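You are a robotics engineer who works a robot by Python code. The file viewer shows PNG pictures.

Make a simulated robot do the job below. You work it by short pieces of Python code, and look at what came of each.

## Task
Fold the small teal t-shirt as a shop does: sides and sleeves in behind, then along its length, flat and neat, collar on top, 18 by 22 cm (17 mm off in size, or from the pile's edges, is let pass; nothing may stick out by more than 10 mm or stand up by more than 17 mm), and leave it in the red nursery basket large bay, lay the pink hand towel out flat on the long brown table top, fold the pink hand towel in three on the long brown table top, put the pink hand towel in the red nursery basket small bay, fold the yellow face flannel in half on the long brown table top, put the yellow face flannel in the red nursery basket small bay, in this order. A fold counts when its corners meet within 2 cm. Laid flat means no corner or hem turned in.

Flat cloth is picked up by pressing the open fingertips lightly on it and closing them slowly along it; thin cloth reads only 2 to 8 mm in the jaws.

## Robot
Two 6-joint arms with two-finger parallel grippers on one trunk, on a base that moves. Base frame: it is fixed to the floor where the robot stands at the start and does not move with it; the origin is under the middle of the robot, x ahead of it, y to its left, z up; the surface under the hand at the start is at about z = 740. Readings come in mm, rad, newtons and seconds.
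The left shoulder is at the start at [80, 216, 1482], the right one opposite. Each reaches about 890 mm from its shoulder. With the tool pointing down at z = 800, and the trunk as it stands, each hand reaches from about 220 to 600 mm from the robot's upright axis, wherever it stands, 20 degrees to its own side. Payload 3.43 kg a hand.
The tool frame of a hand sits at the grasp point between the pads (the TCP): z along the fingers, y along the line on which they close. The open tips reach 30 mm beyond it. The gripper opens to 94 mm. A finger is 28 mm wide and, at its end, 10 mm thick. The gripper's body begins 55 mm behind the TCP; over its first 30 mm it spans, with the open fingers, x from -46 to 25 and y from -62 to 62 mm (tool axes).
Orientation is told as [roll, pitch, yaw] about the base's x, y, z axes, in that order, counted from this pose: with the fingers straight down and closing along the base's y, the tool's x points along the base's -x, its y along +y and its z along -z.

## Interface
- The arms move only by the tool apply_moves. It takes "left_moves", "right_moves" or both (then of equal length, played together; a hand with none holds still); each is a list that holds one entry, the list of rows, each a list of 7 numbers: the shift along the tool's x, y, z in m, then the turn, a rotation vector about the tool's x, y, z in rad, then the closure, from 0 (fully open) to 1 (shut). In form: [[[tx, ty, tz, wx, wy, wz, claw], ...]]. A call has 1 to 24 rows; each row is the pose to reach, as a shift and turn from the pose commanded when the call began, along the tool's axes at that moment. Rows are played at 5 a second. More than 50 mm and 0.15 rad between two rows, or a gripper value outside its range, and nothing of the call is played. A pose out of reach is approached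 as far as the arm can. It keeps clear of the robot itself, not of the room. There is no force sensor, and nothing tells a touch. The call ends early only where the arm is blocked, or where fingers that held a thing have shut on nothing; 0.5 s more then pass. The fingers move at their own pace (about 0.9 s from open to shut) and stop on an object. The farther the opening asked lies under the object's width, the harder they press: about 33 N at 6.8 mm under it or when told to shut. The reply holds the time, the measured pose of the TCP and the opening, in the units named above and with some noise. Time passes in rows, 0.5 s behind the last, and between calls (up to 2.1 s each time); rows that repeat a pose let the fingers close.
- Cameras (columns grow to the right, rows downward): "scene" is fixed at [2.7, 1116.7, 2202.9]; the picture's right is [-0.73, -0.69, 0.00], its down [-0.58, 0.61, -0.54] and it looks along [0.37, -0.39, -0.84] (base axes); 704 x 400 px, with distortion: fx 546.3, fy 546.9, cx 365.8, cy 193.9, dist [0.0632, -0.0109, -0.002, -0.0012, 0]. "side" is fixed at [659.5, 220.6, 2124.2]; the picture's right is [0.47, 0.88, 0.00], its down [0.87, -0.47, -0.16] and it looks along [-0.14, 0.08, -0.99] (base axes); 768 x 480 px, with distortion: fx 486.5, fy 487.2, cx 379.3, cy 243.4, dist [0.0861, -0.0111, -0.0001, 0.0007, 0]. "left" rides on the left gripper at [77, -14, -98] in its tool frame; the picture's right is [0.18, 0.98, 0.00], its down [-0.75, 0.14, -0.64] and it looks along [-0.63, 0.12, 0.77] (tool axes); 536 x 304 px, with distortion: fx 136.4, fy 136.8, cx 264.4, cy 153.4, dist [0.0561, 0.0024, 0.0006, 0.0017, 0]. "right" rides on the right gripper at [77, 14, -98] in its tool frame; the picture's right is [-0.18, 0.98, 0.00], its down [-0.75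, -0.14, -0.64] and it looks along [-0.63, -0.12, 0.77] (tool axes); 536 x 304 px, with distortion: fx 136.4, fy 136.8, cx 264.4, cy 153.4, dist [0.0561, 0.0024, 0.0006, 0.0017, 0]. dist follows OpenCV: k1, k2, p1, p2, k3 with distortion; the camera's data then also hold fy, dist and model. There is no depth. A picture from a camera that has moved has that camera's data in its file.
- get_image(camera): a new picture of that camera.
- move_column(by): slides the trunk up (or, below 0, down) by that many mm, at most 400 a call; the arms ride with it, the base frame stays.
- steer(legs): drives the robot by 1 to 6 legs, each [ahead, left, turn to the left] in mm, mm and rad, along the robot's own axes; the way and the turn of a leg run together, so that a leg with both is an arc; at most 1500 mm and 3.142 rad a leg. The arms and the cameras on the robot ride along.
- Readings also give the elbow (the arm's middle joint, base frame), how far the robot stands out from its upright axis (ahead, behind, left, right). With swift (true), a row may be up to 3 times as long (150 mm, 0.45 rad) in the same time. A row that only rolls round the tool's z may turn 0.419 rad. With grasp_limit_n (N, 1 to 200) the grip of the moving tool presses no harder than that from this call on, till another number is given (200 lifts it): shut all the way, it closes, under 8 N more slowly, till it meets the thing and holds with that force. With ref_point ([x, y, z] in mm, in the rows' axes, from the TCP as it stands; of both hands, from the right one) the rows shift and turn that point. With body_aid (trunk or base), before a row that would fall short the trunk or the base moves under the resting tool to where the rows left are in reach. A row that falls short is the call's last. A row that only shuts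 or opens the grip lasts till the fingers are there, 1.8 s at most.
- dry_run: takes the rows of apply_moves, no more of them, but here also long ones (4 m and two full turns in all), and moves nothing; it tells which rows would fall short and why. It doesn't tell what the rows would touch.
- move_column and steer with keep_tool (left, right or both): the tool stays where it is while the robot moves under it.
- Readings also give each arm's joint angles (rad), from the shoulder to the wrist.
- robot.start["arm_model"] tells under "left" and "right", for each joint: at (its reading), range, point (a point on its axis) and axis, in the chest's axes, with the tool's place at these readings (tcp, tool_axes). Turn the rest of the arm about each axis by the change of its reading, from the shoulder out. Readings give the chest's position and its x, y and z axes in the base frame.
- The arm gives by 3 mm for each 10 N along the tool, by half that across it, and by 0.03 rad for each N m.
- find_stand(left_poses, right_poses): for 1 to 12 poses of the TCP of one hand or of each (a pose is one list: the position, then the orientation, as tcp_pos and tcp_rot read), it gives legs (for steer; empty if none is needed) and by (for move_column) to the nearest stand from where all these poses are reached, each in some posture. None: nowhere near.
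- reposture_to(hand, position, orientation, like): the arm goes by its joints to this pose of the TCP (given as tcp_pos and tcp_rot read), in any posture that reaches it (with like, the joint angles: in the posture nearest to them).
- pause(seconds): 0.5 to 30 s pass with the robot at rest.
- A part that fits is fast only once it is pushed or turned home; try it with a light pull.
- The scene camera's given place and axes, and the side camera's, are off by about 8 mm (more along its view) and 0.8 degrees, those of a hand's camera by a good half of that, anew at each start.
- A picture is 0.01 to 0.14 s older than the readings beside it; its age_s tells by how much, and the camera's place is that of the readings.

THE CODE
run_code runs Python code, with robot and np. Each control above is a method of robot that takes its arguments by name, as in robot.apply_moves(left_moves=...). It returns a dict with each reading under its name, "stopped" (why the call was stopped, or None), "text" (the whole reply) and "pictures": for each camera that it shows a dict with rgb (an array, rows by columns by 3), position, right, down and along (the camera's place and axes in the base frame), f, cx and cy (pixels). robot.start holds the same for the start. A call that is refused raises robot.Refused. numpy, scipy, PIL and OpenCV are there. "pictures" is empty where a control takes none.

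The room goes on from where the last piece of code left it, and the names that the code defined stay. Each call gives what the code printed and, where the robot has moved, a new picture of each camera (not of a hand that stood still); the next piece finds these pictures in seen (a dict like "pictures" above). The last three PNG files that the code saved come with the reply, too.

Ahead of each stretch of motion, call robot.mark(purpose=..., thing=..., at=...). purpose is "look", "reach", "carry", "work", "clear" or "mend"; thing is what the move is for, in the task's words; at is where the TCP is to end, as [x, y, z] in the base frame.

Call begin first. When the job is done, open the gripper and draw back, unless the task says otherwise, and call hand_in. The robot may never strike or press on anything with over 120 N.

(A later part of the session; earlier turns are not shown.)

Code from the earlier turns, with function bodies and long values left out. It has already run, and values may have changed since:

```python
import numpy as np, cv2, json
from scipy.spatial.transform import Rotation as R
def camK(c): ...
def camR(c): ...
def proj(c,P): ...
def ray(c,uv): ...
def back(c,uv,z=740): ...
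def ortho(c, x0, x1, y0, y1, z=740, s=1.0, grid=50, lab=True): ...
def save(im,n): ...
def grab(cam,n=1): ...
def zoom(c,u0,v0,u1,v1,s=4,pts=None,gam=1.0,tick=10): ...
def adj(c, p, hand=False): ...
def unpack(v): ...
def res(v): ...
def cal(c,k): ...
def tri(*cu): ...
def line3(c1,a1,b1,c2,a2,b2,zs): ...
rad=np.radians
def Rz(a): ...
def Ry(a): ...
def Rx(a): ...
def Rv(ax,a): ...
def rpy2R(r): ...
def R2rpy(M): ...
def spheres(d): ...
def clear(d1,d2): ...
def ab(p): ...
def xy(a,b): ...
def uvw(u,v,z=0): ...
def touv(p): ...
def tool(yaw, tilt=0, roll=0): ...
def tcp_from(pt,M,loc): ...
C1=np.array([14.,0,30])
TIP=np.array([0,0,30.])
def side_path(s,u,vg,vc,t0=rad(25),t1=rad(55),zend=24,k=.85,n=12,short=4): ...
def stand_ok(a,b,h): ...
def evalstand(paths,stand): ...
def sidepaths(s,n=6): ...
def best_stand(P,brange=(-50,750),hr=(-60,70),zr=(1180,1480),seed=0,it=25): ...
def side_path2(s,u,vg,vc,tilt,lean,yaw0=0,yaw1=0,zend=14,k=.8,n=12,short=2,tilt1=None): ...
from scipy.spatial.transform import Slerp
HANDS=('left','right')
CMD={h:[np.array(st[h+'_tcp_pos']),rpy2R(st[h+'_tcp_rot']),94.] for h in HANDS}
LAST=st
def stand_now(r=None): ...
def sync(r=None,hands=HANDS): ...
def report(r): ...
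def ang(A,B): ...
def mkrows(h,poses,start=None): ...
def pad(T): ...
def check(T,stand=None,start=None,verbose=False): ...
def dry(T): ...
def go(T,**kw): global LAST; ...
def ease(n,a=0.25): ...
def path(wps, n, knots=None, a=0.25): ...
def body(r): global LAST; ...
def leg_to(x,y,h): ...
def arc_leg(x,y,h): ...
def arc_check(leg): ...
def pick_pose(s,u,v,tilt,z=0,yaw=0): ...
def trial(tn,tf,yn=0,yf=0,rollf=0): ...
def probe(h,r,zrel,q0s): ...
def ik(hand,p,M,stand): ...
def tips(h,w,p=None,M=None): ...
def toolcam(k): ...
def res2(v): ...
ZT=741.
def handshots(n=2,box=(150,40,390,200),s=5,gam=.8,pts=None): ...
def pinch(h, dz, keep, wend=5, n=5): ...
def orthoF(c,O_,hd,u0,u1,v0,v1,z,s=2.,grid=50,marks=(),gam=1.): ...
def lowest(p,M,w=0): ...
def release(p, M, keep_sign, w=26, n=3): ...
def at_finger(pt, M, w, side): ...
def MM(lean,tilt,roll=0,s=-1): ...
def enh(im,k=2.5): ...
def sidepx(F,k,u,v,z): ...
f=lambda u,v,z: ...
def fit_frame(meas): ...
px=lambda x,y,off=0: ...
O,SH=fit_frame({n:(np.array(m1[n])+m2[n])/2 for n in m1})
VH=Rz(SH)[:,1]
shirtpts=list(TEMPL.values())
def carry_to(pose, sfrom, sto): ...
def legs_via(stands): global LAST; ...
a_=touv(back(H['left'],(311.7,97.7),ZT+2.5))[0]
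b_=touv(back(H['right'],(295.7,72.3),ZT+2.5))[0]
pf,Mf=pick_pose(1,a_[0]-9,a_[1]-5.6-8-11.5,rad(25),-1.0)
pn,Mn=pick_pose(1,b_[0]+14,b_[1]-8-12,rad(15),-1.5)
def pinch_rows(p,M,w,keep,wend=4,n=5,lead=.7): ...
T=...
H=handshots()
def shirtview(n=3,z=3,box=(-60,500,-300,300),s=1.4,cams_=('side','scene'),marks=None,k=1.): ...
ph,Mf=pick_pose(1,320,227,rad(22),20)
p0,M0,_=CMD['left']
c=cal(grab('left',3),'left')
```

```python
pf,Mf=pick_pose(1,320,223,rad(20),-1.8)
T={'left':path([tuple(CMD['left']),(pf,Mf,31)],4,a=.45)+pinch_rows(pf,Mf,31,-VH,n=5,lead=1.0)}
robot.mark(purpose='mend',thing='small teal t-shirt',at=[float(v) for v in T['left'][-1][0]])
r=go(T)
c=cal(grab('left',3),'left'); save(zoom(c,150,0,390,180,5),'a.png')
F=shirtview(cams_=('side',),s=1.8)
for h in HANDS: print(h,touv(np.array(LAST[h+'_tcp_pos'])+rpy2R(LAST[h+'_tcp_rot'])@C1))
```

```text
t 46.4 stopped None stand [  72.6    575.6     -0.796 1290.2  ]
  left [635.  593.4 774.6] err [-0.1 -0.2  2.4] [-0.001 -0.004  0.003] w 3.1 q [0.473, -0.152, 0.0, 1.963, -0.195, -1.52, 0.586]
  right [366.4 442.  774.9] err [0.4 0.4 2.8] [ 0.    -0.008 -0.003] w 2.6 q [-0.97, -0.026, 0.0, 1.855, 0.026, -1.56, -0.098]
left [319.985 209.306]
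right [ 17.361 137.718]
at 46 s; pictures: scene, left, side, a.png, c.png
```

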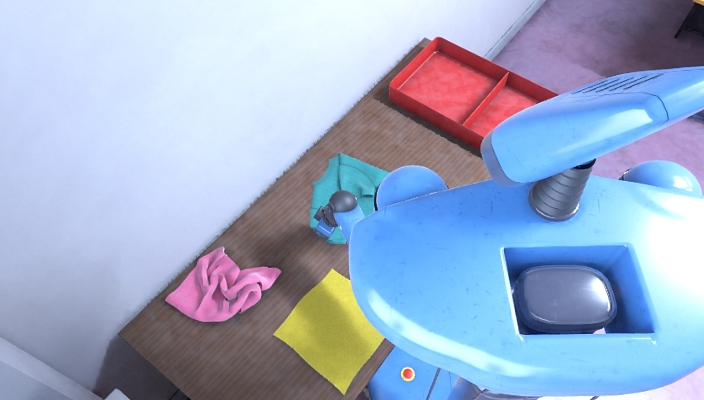

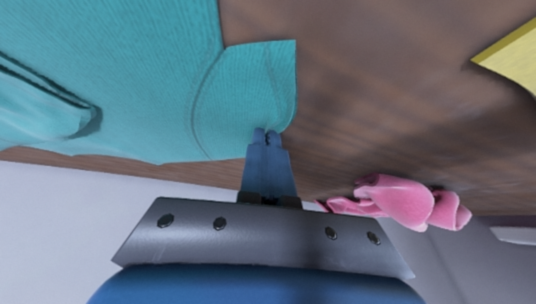

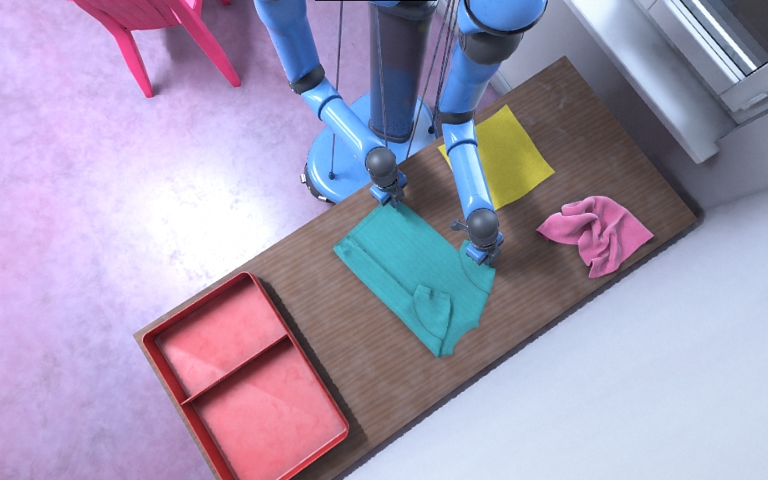

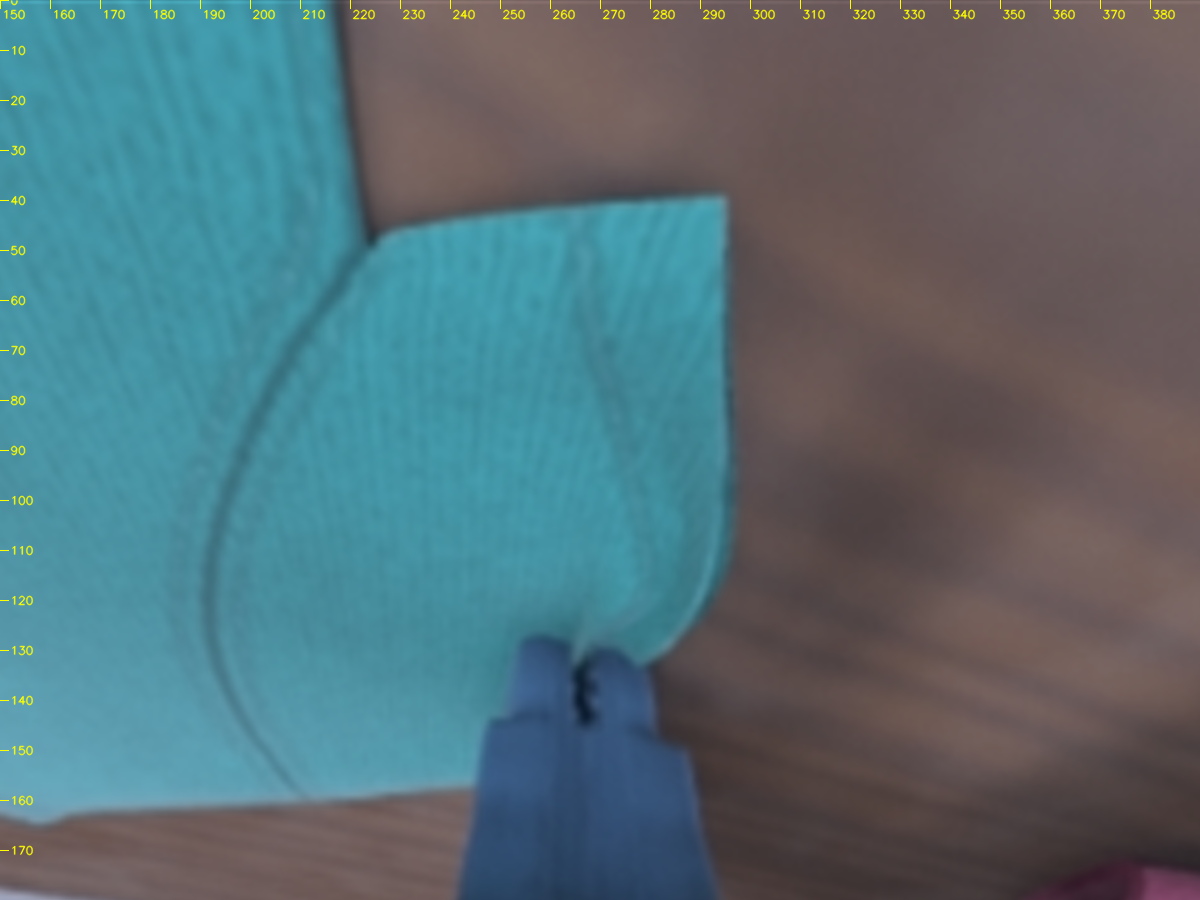

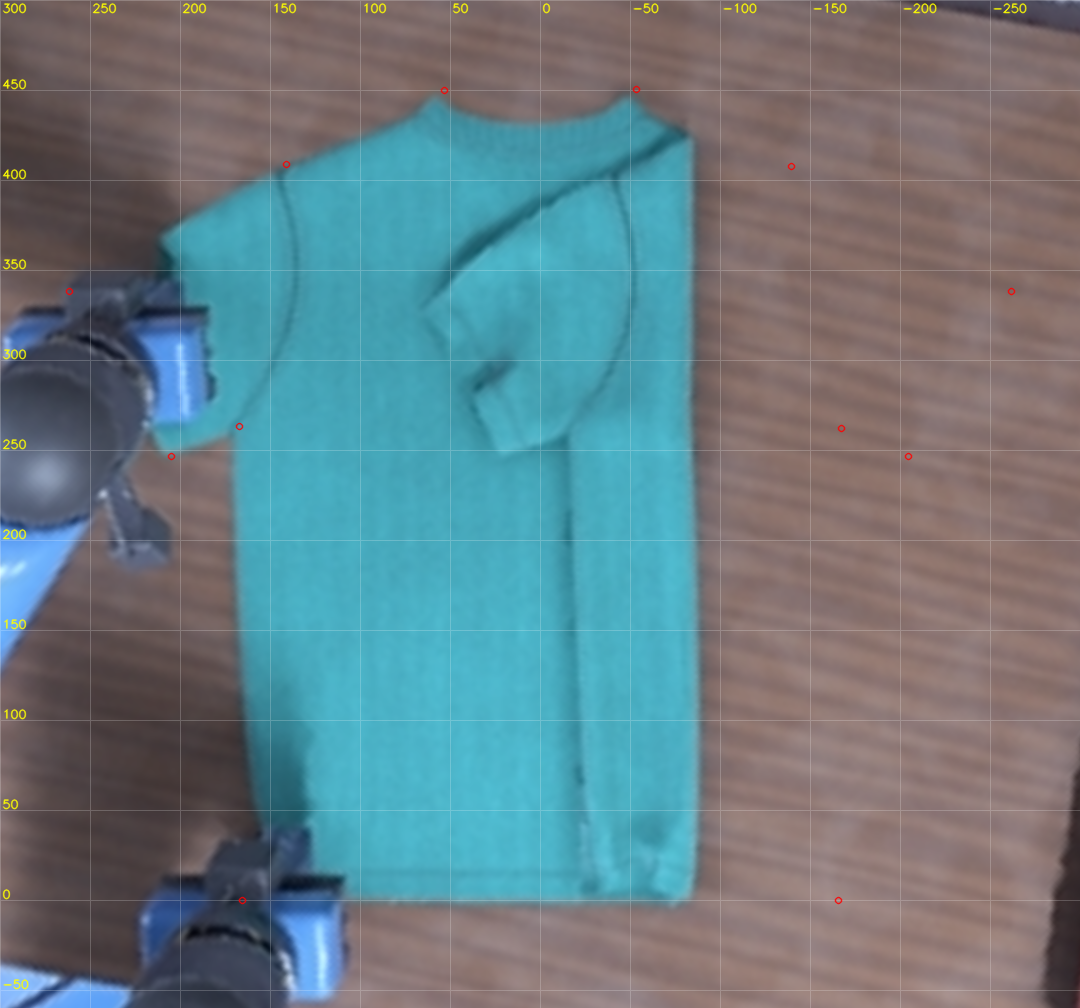

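```python
near=side_path2(1,17,137.7,95.5,rad(15),rad(42),n=15,k=.85,zend=15,short=1.5); far=side_path2(1,321,209.3,95.5,rad(20),rad(30),n=15,tilt1=rad(36),k=.85,zend=25,short=3)
far=[(tcp_from(p+M@C1,M@Rz(rad(10)*i/15),C1),M@Rz(rad(10)*i/15)) for i,(p,M) in enumerate(far)]
print(Rz(-SH)@far[-1][1][:,1])
Tf={'right':[(p,M,0) for p,M in near[1:]],'left':[(p,M,0) for p,M in far[1:]]}
check(Tf); dry(Tf)
robot.mark(purpose='work',thing='small teal t-shirt',at=[float(v) for v in far[-1][0]])
r=go(Tf)
H=handshots(box=(100,0,440,220),s=3.5); F=shirtview()
```

```text
[0.14  0.802 0.581]
rows 15 margin {'left': 0.12, 'right': 0.1} clear 75 step 24.8 0.049
every row is in reach
t 49.9 stopped None stand [  74.4    574.9     -0.796 1290.2  ]
  left [694.3 357.2 792. ] err [ 0.3 -0.4 -0.8] [-0.002 -0.003  0.003] w 3.1 q [-0.133, 0.532, 0.0, 0.963, -0.773, -1.688, 0.848]
  right [395.4 340.9 779.4] err [ 0.2 -0.3 -0.8] [0.001 0.002 0.004] w 2.0 q [-0.403, 0.234, 0.0, 1.393, 0.757, -1.815, -0.454]
at 50 s; pictures: scene, right, left, side, a.png, b.png, c.png
```

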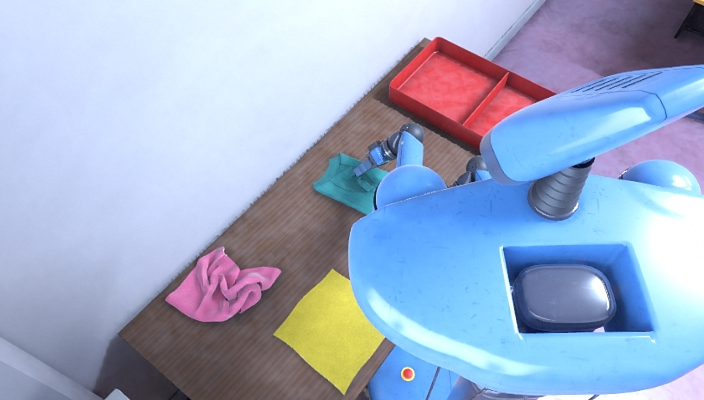

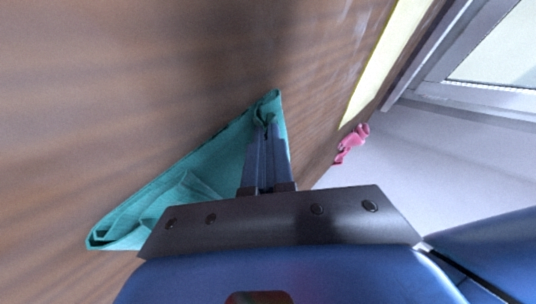

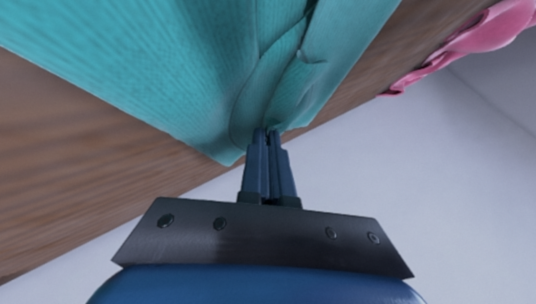

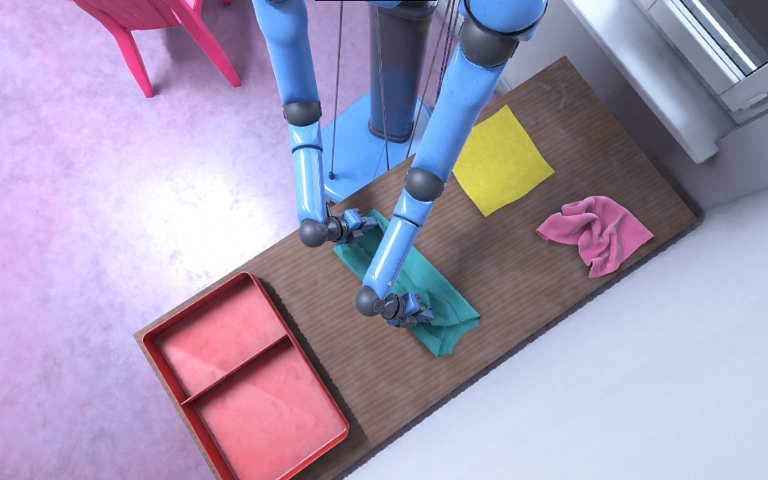

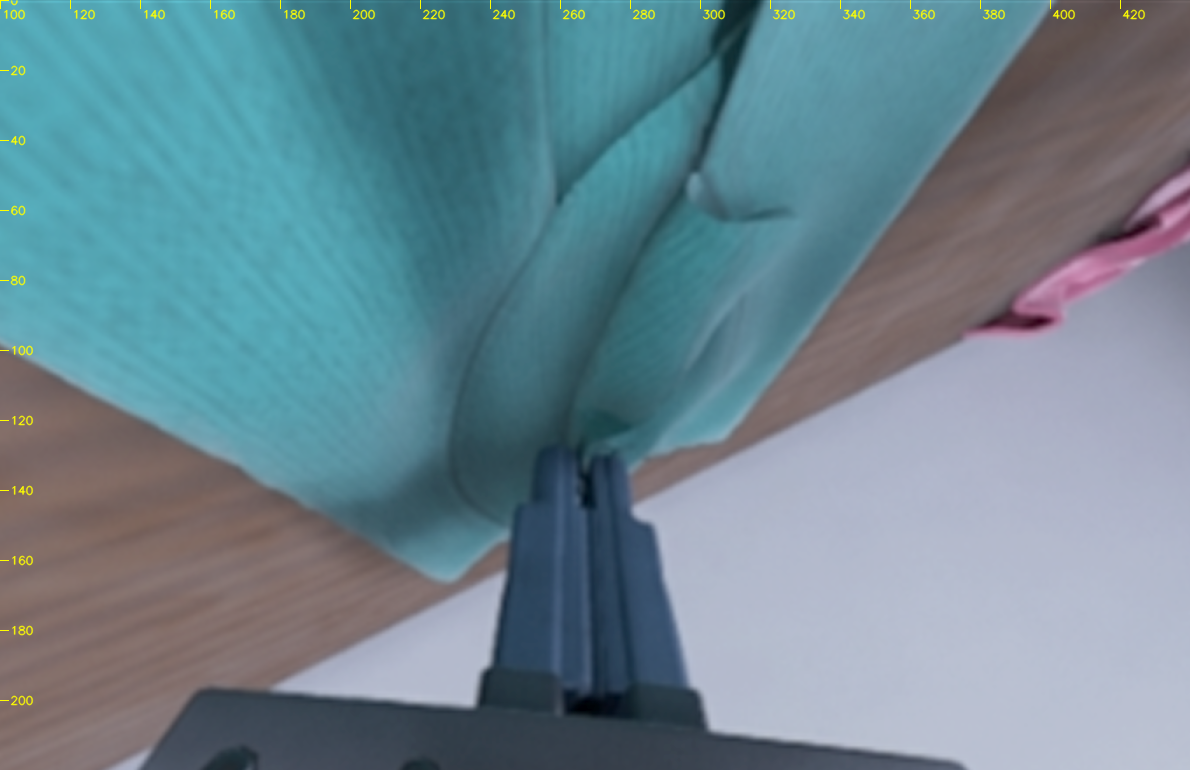

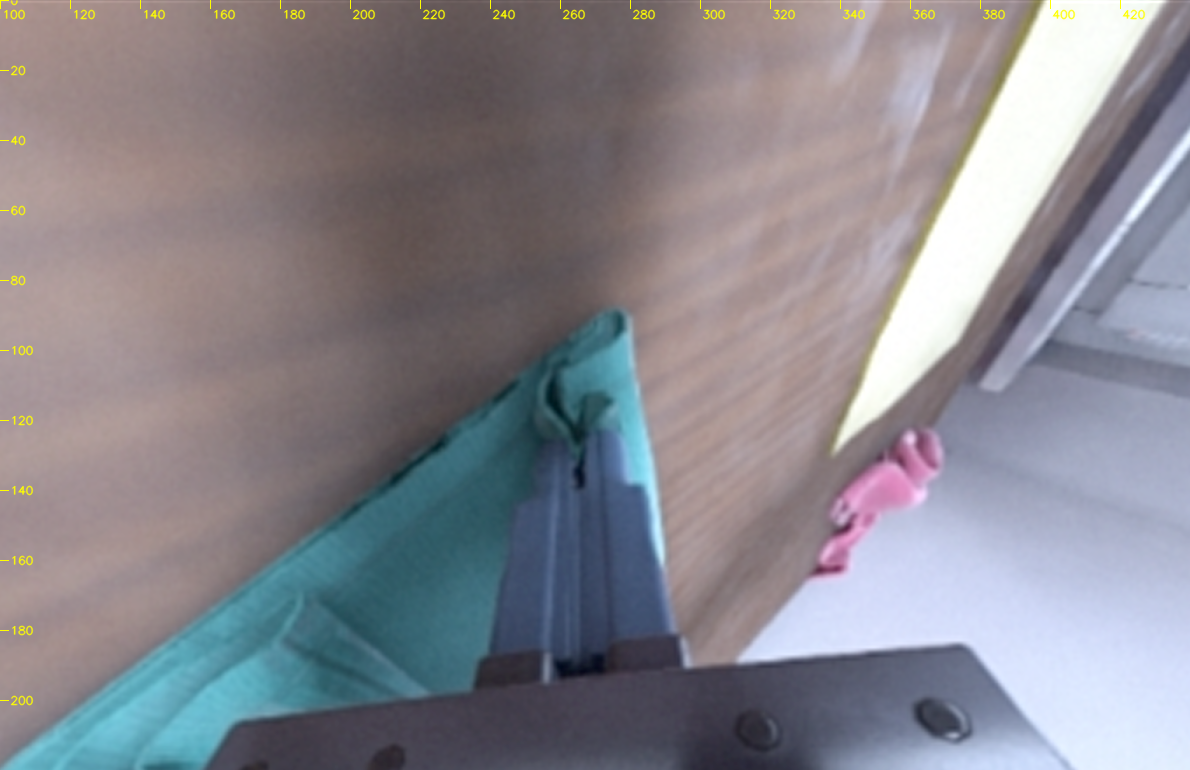

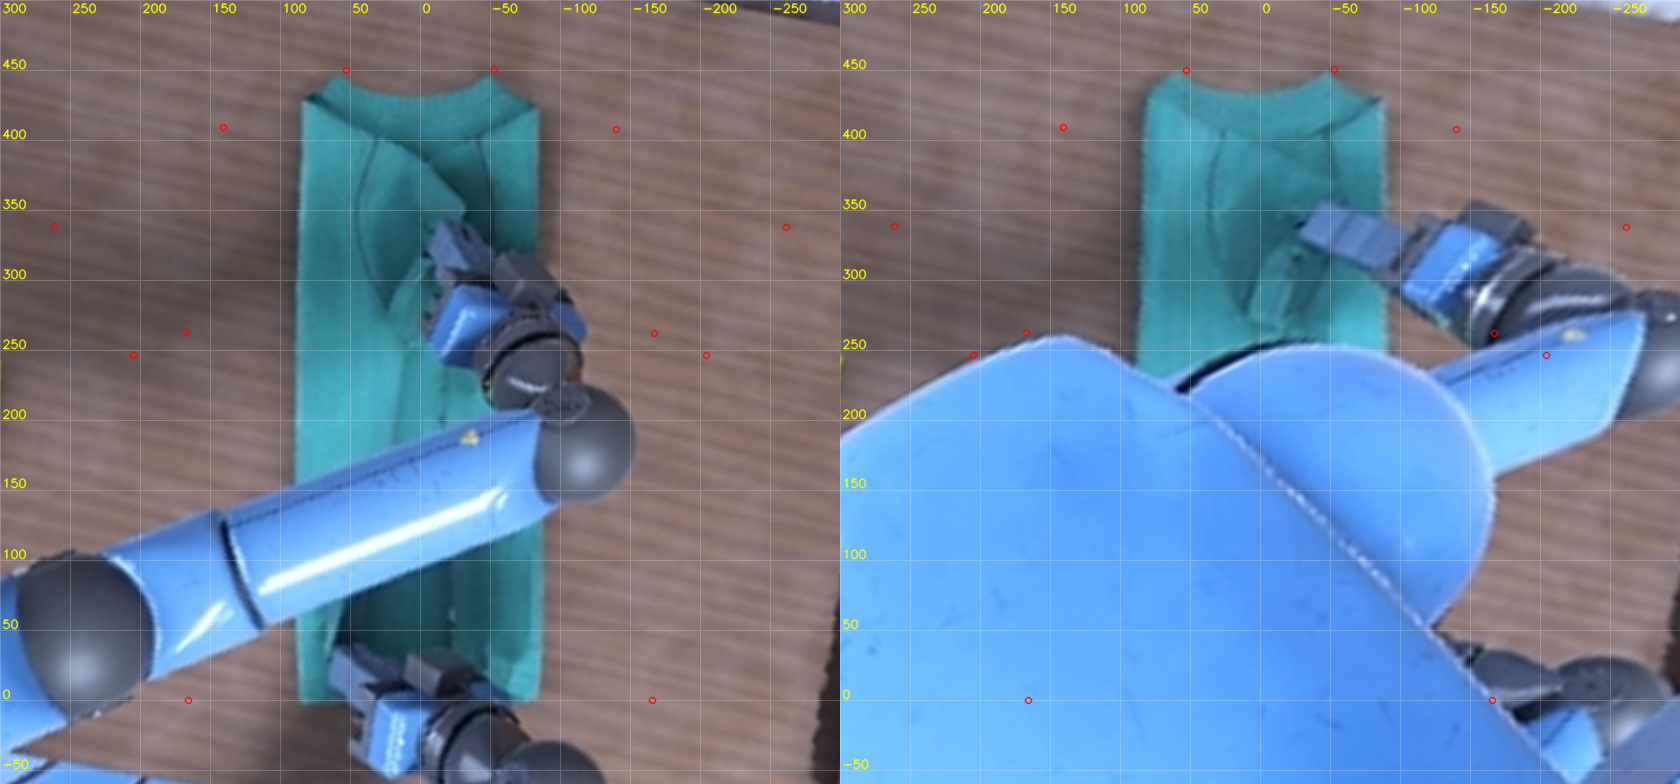

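```python
pl,Ml,_=CMD['left']; pr,Mr,_=CMD['right']
pl=pl+VH*9-[0,0,2]; pr=pr+VH*3
RL=[(pl,Ml,0)]+release(pl,Ml,-1,w=30); RR=[(pr,Mr,0)]+release(pr,Mr,-1,w=26)
wl,wr=32,28
def fO(u,v,z,lean,tilt,w,roll=0):
    M=MM(lean,tilt,roll,s=1); return (at_finger(uvw(u,v,z),M,w,+1),M,w)
TL=RL+path([RL[-1],fO(322,2,27,10,36,wl,3),fO(326,-30,20,-3,36,wl),fO(336,-72,17,-5,36,wl)],9,a=.15)
TR=RR+path([RR[-1],fO(17,60,21,14,15,wr),fO(17,33,13,0,15,wr),fO(17,12,13,-8,15,wr)],9,a=.15)
T={'left':TL,'right':TR}; check(T); dry(T)
print([float(lowest(*x)[1]) for x in TL],[float(lowest(*x)[1]) for x in TR])
print([touv(x[0]+x[1]@[14,x[2]/2,30]).round().tolist() for x in TL])
```

```text
rows 13 margin {'left': 0.28, 'right': 0.18} clear 56 step 24.3 0.106
every row is in reach
[17.2, 16.6, 16.6, 16.6, 16.5, 16.6, 17.0, 17.7, 18.8, 20.2, 20.7, 17.9, 16.1] [8.3, 7.6, 7.6, 7.6, 7.9, 8.5, 9.3, 10.4, 11.8, 12.2, 12.4, 11.8, 11.6]
[[321.0, -6.0], [323.0, 3.0], [324.0, 11.0], [325.0, 19.0], [325.0, 17.0], [324.0, 15.0], [323.0, 11.0], [323.0, 6.0], [322.0, 0.0], [323.0, -9.0], [325.0, -24.0], [330.0, -48.0], [336.0, -72.0]]
at 50 s; pictures: scene, side
```

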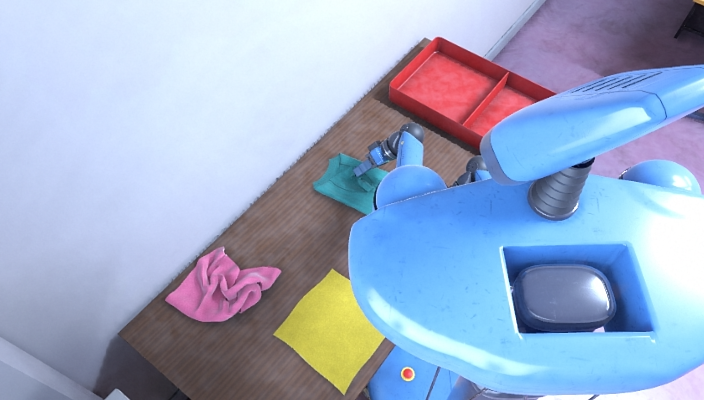

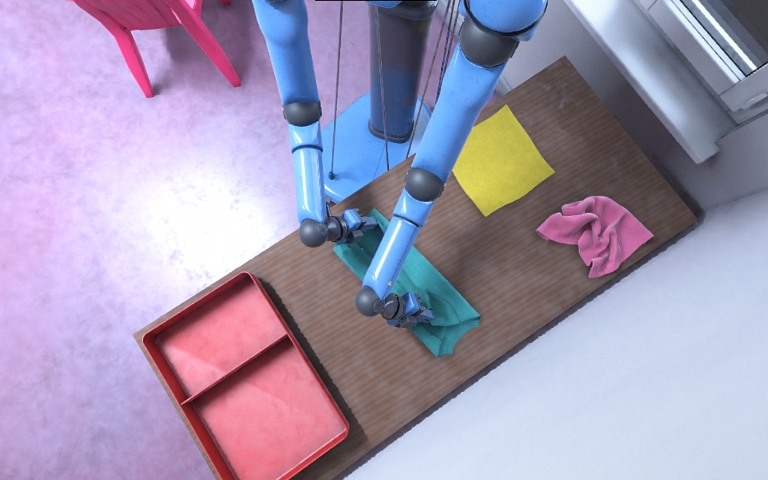

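```python
TR=RR+path([RR[-1],fO(17,60,21,14,15,wr),fO(17,35,13,0,15,wr),fO(17,17,12.5,-10,15,wr)],9,a=.15)
T={'left':TL,'right':TR}
robot.mark(purpose='work',thing='small teal t-shirt',at=[float(v) for v in TL[-1][0]])
r=go(T)
H=handshots(box=(120,0,480,220),s=3.5); F=shirtview()
```

```text
t 53.0 stopped None stand [  74.     575.6     -0.796 1290.1  ]
  left [723.  312.4 790.7] err [ 0.3  0.2 -1.1] [-0.     0.     0.002] w 32.0 q [-0.072, 0.396, 0.0, 1.246, -0.55, -1.321, 1.227]
  right [402.1 318.  787.7] err [ 0.3 -0.1 -0.3] [-0.001  0.005  0.003] w 28.1 q [-0.712, 0.044, 0.0, 1.812, -0.066, -1.552, -0.398]
at 53 s; pictures: scene, right, left, side, a.png, b.png, c.png
```

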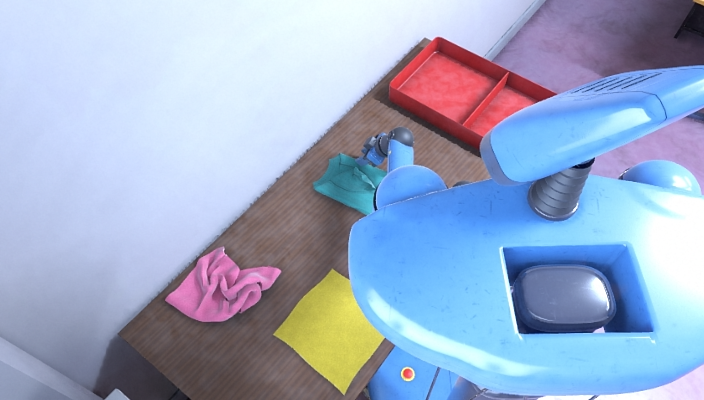

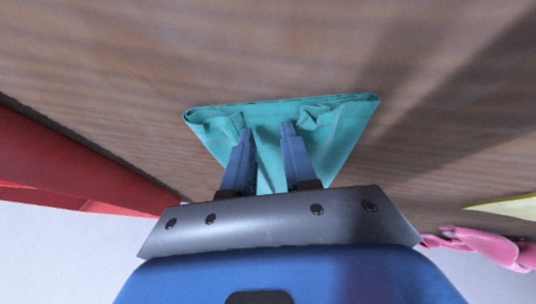

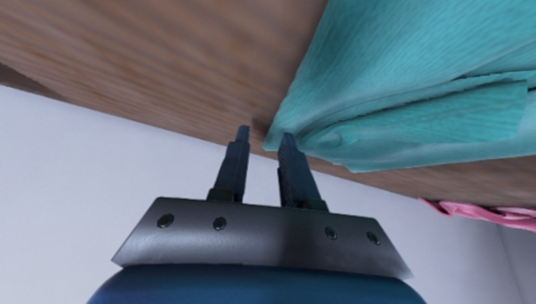

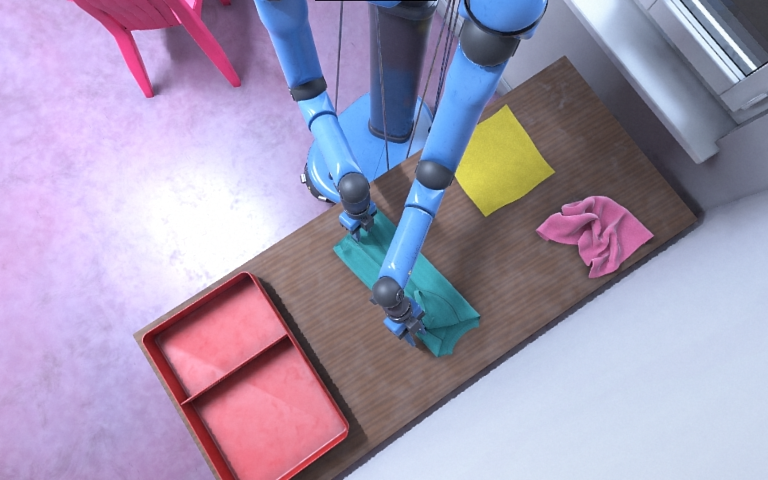

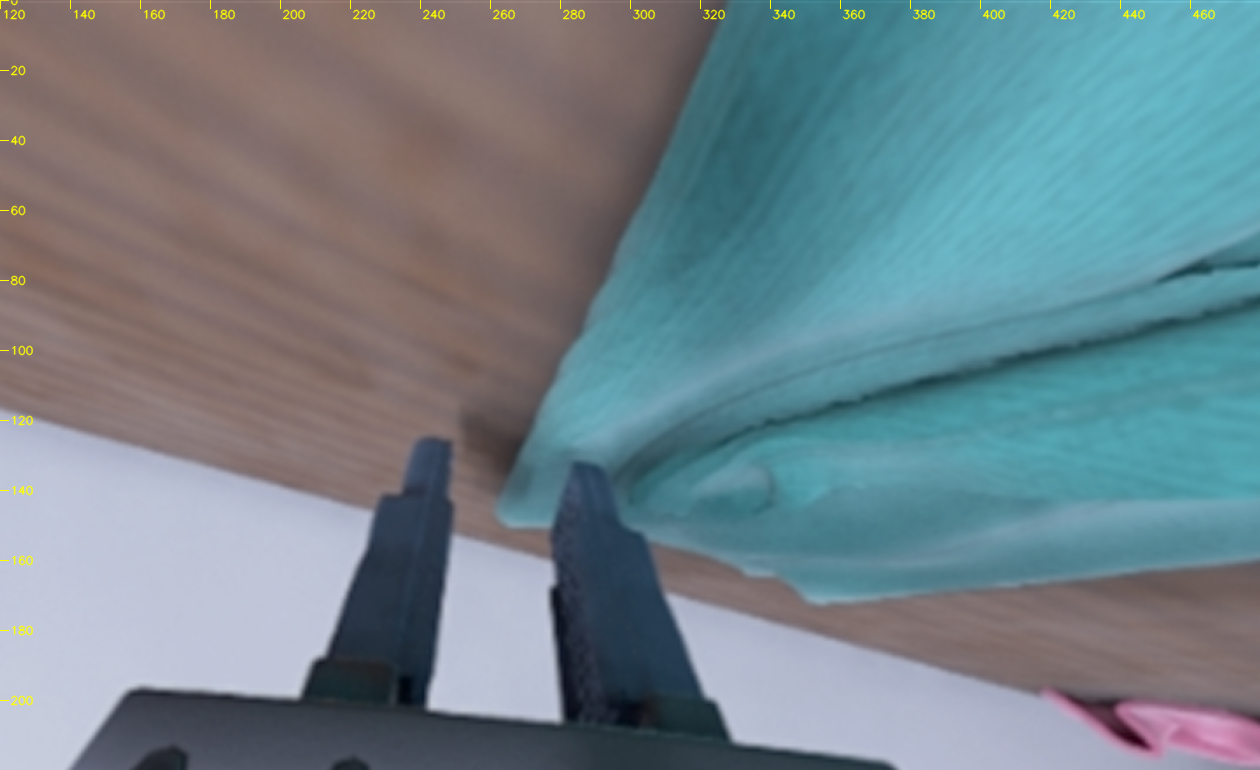

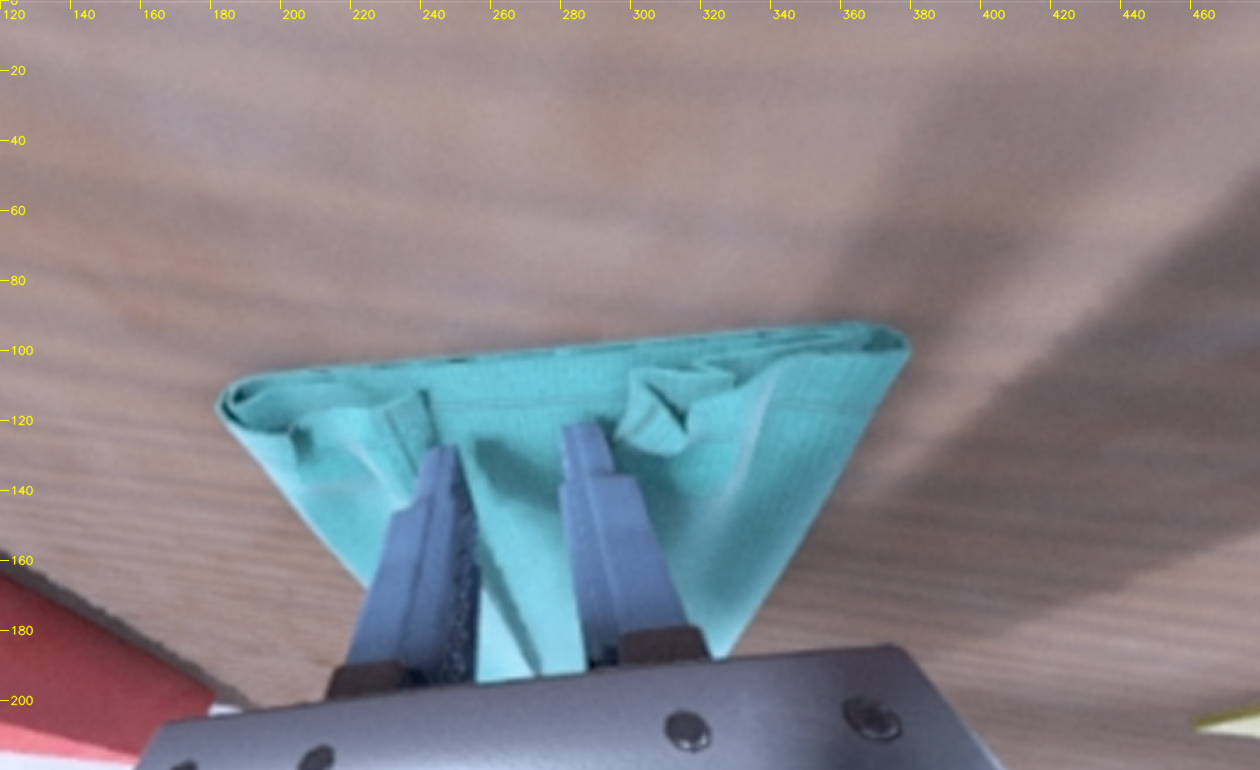

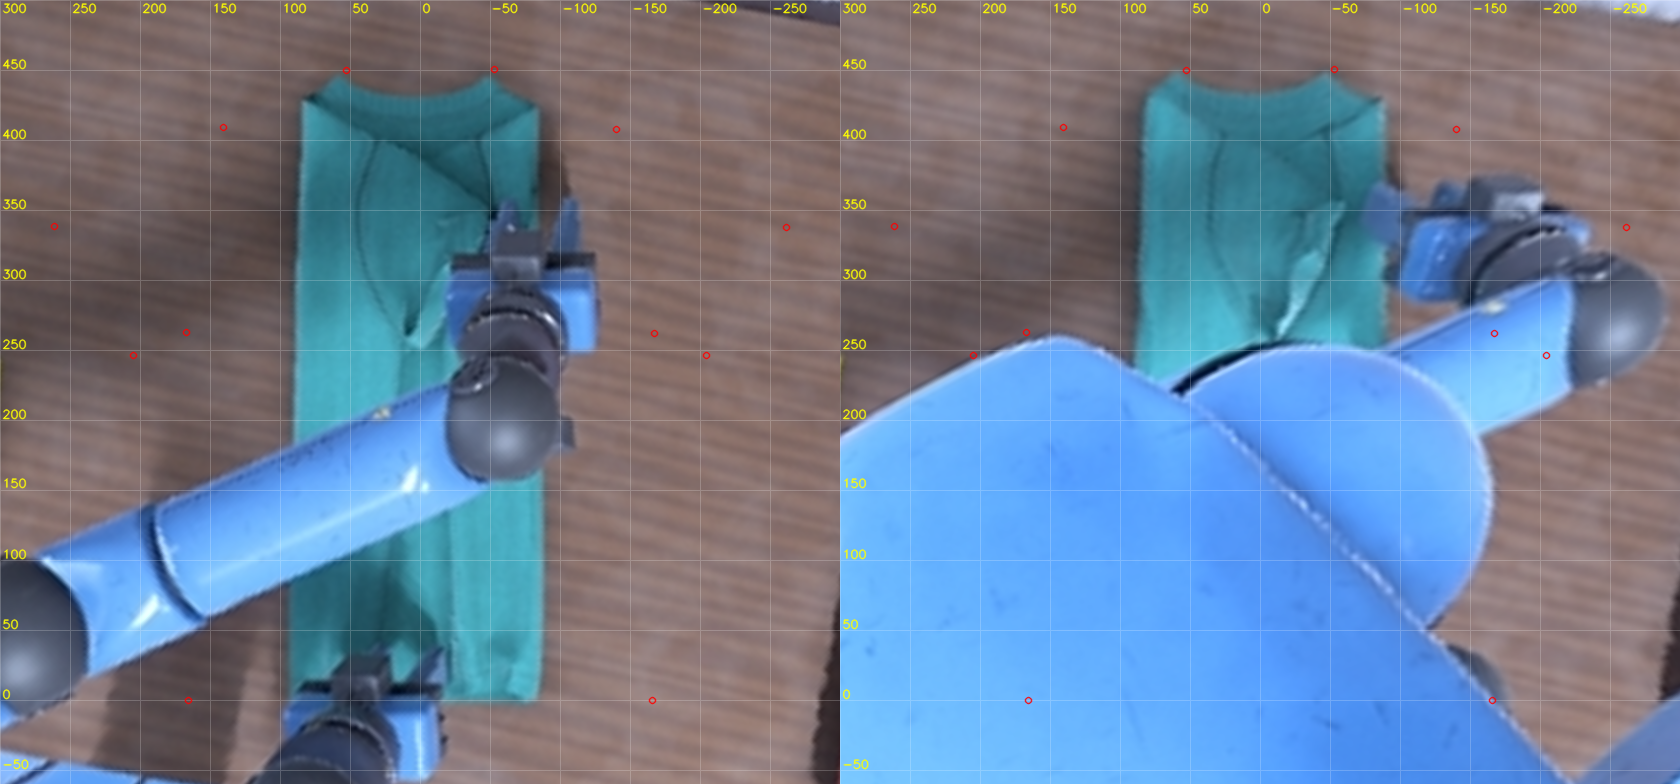

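```python
c=H['left']
save(enh(zoom(c,270,40,536,190,5.8),2),'a.png')
F={k:cal(grab(k,8),k) for k in('side','scene')}
save(enh(np.hstack([orthoF(F[k],O,SH,220,460,-110,110,ZT+14,s=3.5,grid=20) for k in F]),1.6),'b.png')
save(enh(orthoF(c,O,SH,220,460,-110,110,ZT+14,s=3.5,grid=20),1.6),'c.png')
```

```text
at 53 s; pictures: a.png, b.png, c.png
```

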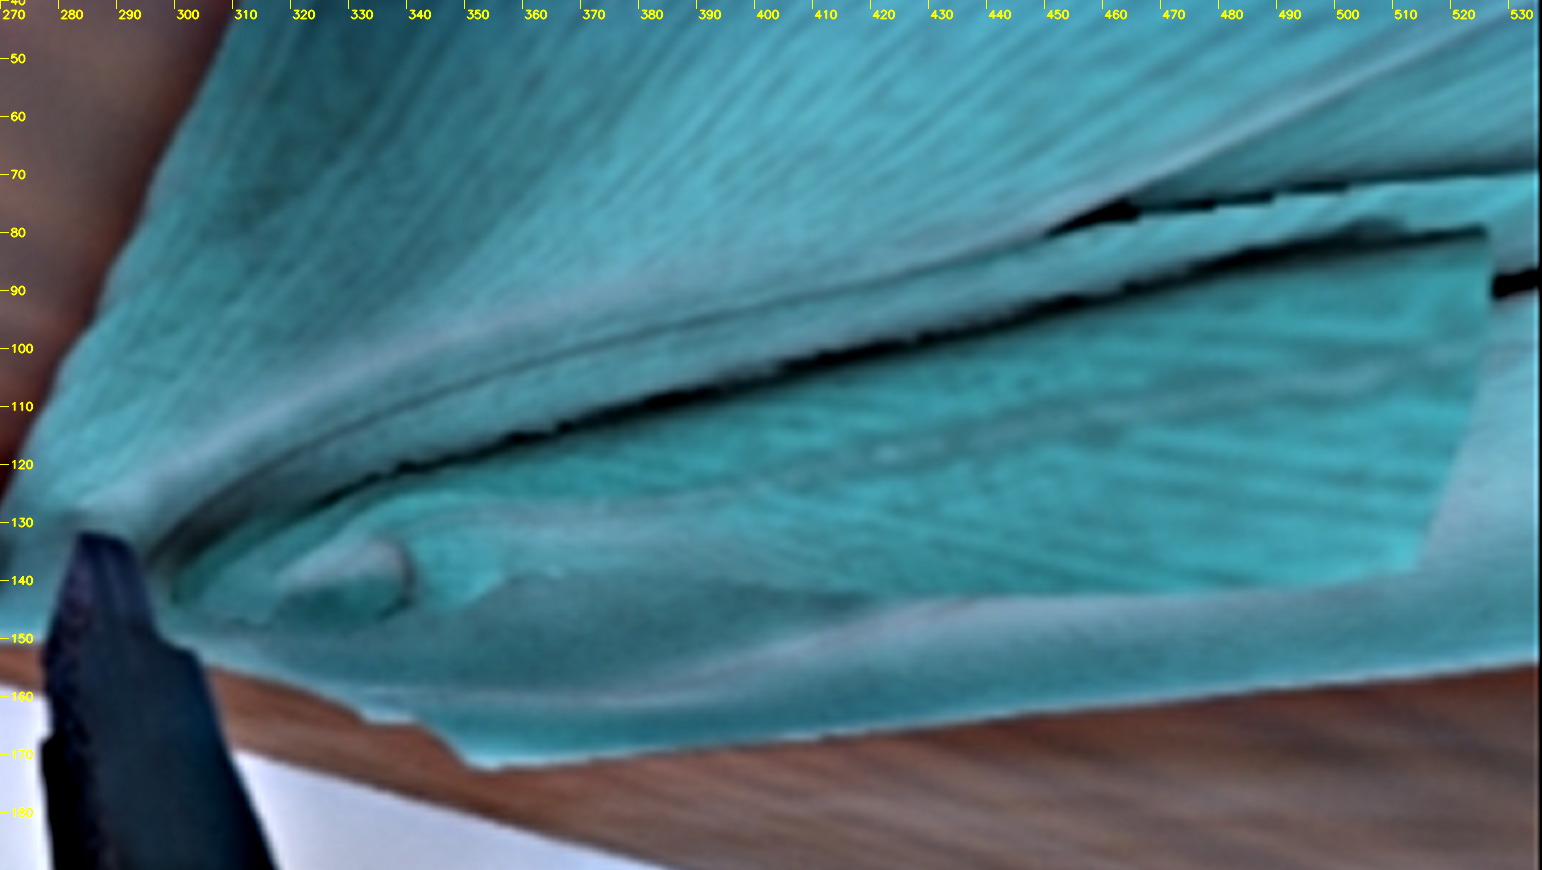

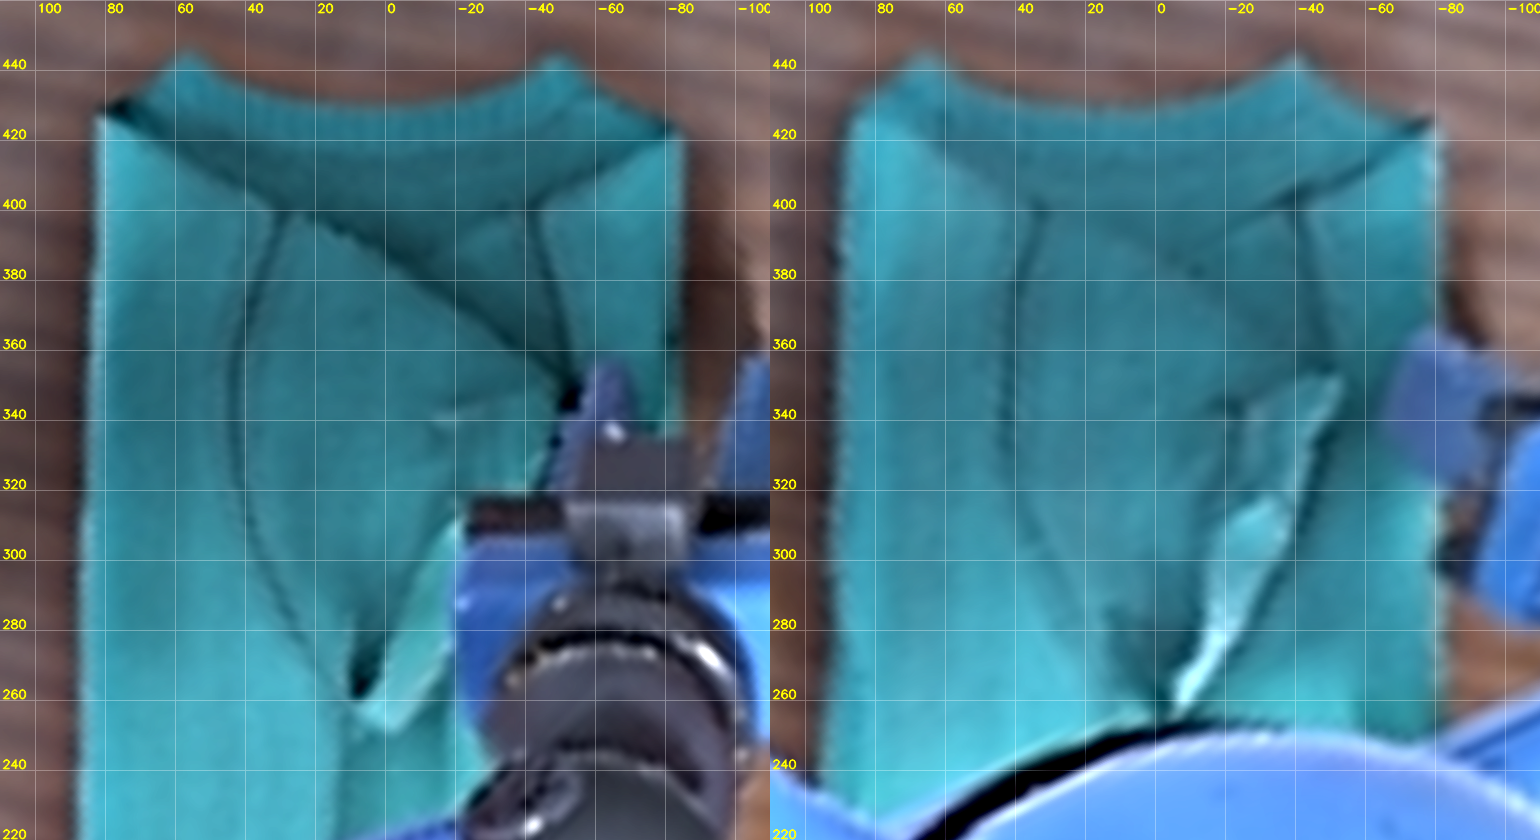

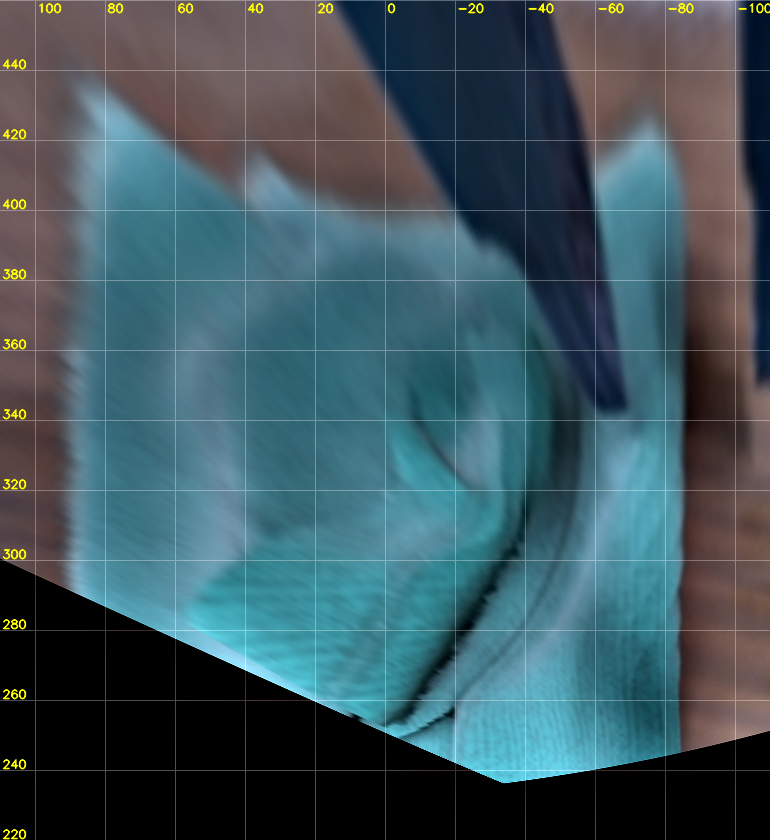

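```python
for nm,uvR,uvS in(('corner',(514,138),(261,10)),('cornerbase',(526,80),(251,-2)),('tip',(340,141),(340,-14)),('fold',(300,143),(347,-50)),('rightshoulder',(264,150),(422,-85)),('leftshoulder',(352,172),(428,82))):
    x,e=tri((c,uvR),(F['side'],sidepx(F,'side',*uvS,14))); print(nm,touv(x).round(),round(x[2]-ZT,1),e)
cr=H['right']
print('hem', touv(back(cr,[(182,116),(380,99),(300,106),(312,129),(297,125)],ZT+8)).round().tolist())
```

```text
corner [261.   8.] 34.0 [0.2, 0.2]
cornerbase [251.  -2.] 16.1 [0.2, 0.2]
tip [339. -12.] 11.8 [2.0, 2.0]
fold [346. -50.] 20.9 [0.7, 0.7]
rightshoulder [422. -82.] 14.5 [3.3, 3.3]
leftshoulder [429.  80.] 14.8 [1.8, 1.8]
hem [[8.0, -89.0], [6.0, 94.0], [6.0, 36.0], [35.0, 49.0], [28.0, 34.0]]
at 53 s; pictures: none, as the robot has not moved
```

```python
Ms=Rz(SH)@tool(rad(58),0,rad(-3.3)); w_=60
print('finger A (tool +y) height over B',(Ms@[0,70,0])[2], Rz(-SH)@Ms[:,1])
if (Ms@[0,70,0])[2]<0: Ms=Rz(SH)@tool(rad(58),0,rad(3.3))
def fB(u,v,z): return (tcp_from(uvw(u,v,z),Ms,[0,-35,30]),Ms,w_)
l0=tuple(CMD['left']); Mm=Slerp([0,1],R.from_matrix([l0[1],Ms]))(.45).as_matrix()
TL=path([l0,(tcp_from(uvw(322,-45,56),Mm,TIP),Mm,46),fB(334,18,44),fB(334,12,23)],12,a=.2)+path([fB(334,12,23),fB(334,-8,15.5),fB(333,-25,12.5),fB(329,-72,11)],8,a=.2)+path([fB(329,-72,11),fB(327,-80,50)],3)
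Mr=MM(0,15,s=1)
TR=path([tuple(CMD['right']),(tcp_from(uvw(8,0,50),Mr,C1),Mr,28),(tcp_from(uvw(-10,-40,75),Mr,C1),Mr,28)],6)
T={'left':TL,'right':TR}; check(T); dry(T); print([float(lowest(*x)[1]) for x in TL])
```

```text
finger A (tool +y) height over B -4.029481887169709 [-0.847  0.529 -0.058]
rows 23 margin {'left': 0.08, 'right': 0.19} clear 54 step 22.5 0.117
every row is in reach
[20.9, 29.6, 38.2, 44.7, 47.9, 48.5, 49.0, 49.4, 49.4, 47.1, 42.1, 22.7, 19.8, 15.8, 13.2, 12.0, 11.4, 11.0, 10.7, 10.7, 23.3, 37.1, 49.7]
at 53 s; pictures: scene, side
```

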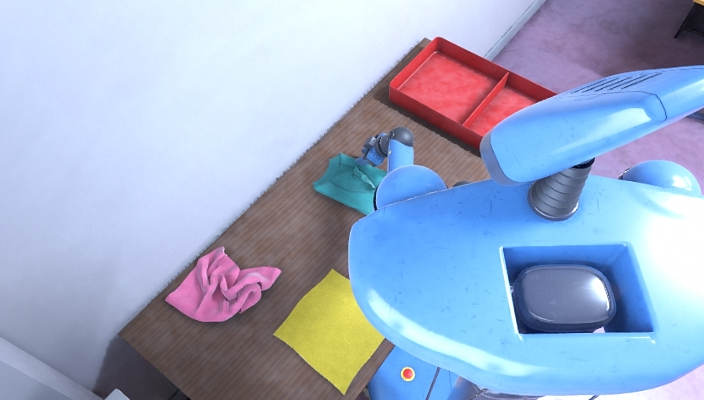

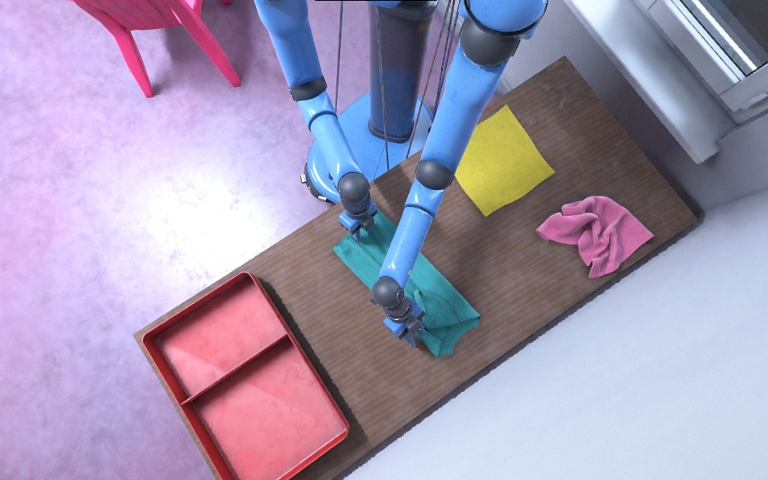

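```python
robot.mark(purpose='mend',thing='small teal t-shirt',at=[float(v) for v in TL[-1][0]])
r=go(T)
H=handshots(box=(120,0,480,220),s=3.5); F=shirtview(n=5,z=10,box=(-40,480,-160,160),s=2.2,marks=[],k=1.5)
```

```text
t 58.2 stopped None stand [  74.2    575.2     -0.796 1290.1  ]
  left [687.  325.6 822.1] err [ 0.2  0.1 -0.9] [ 0.001 -0.002  0.002] w 60.0 q [0.099, 0.55, 0.0, 1.218, 0.023, -1.82, 1.995]
  right [389.4 263.6 847.8] err [ 0.1 -0.  -0.8] [-0.001  0.005  0.004] w 28.1 q [-0.482, 0.126, 0.0, 1.915, 0.148, -1.824, -0.545]
at 58 s; pictures: scene, right, left, side, a.png, b.png, c.png
```

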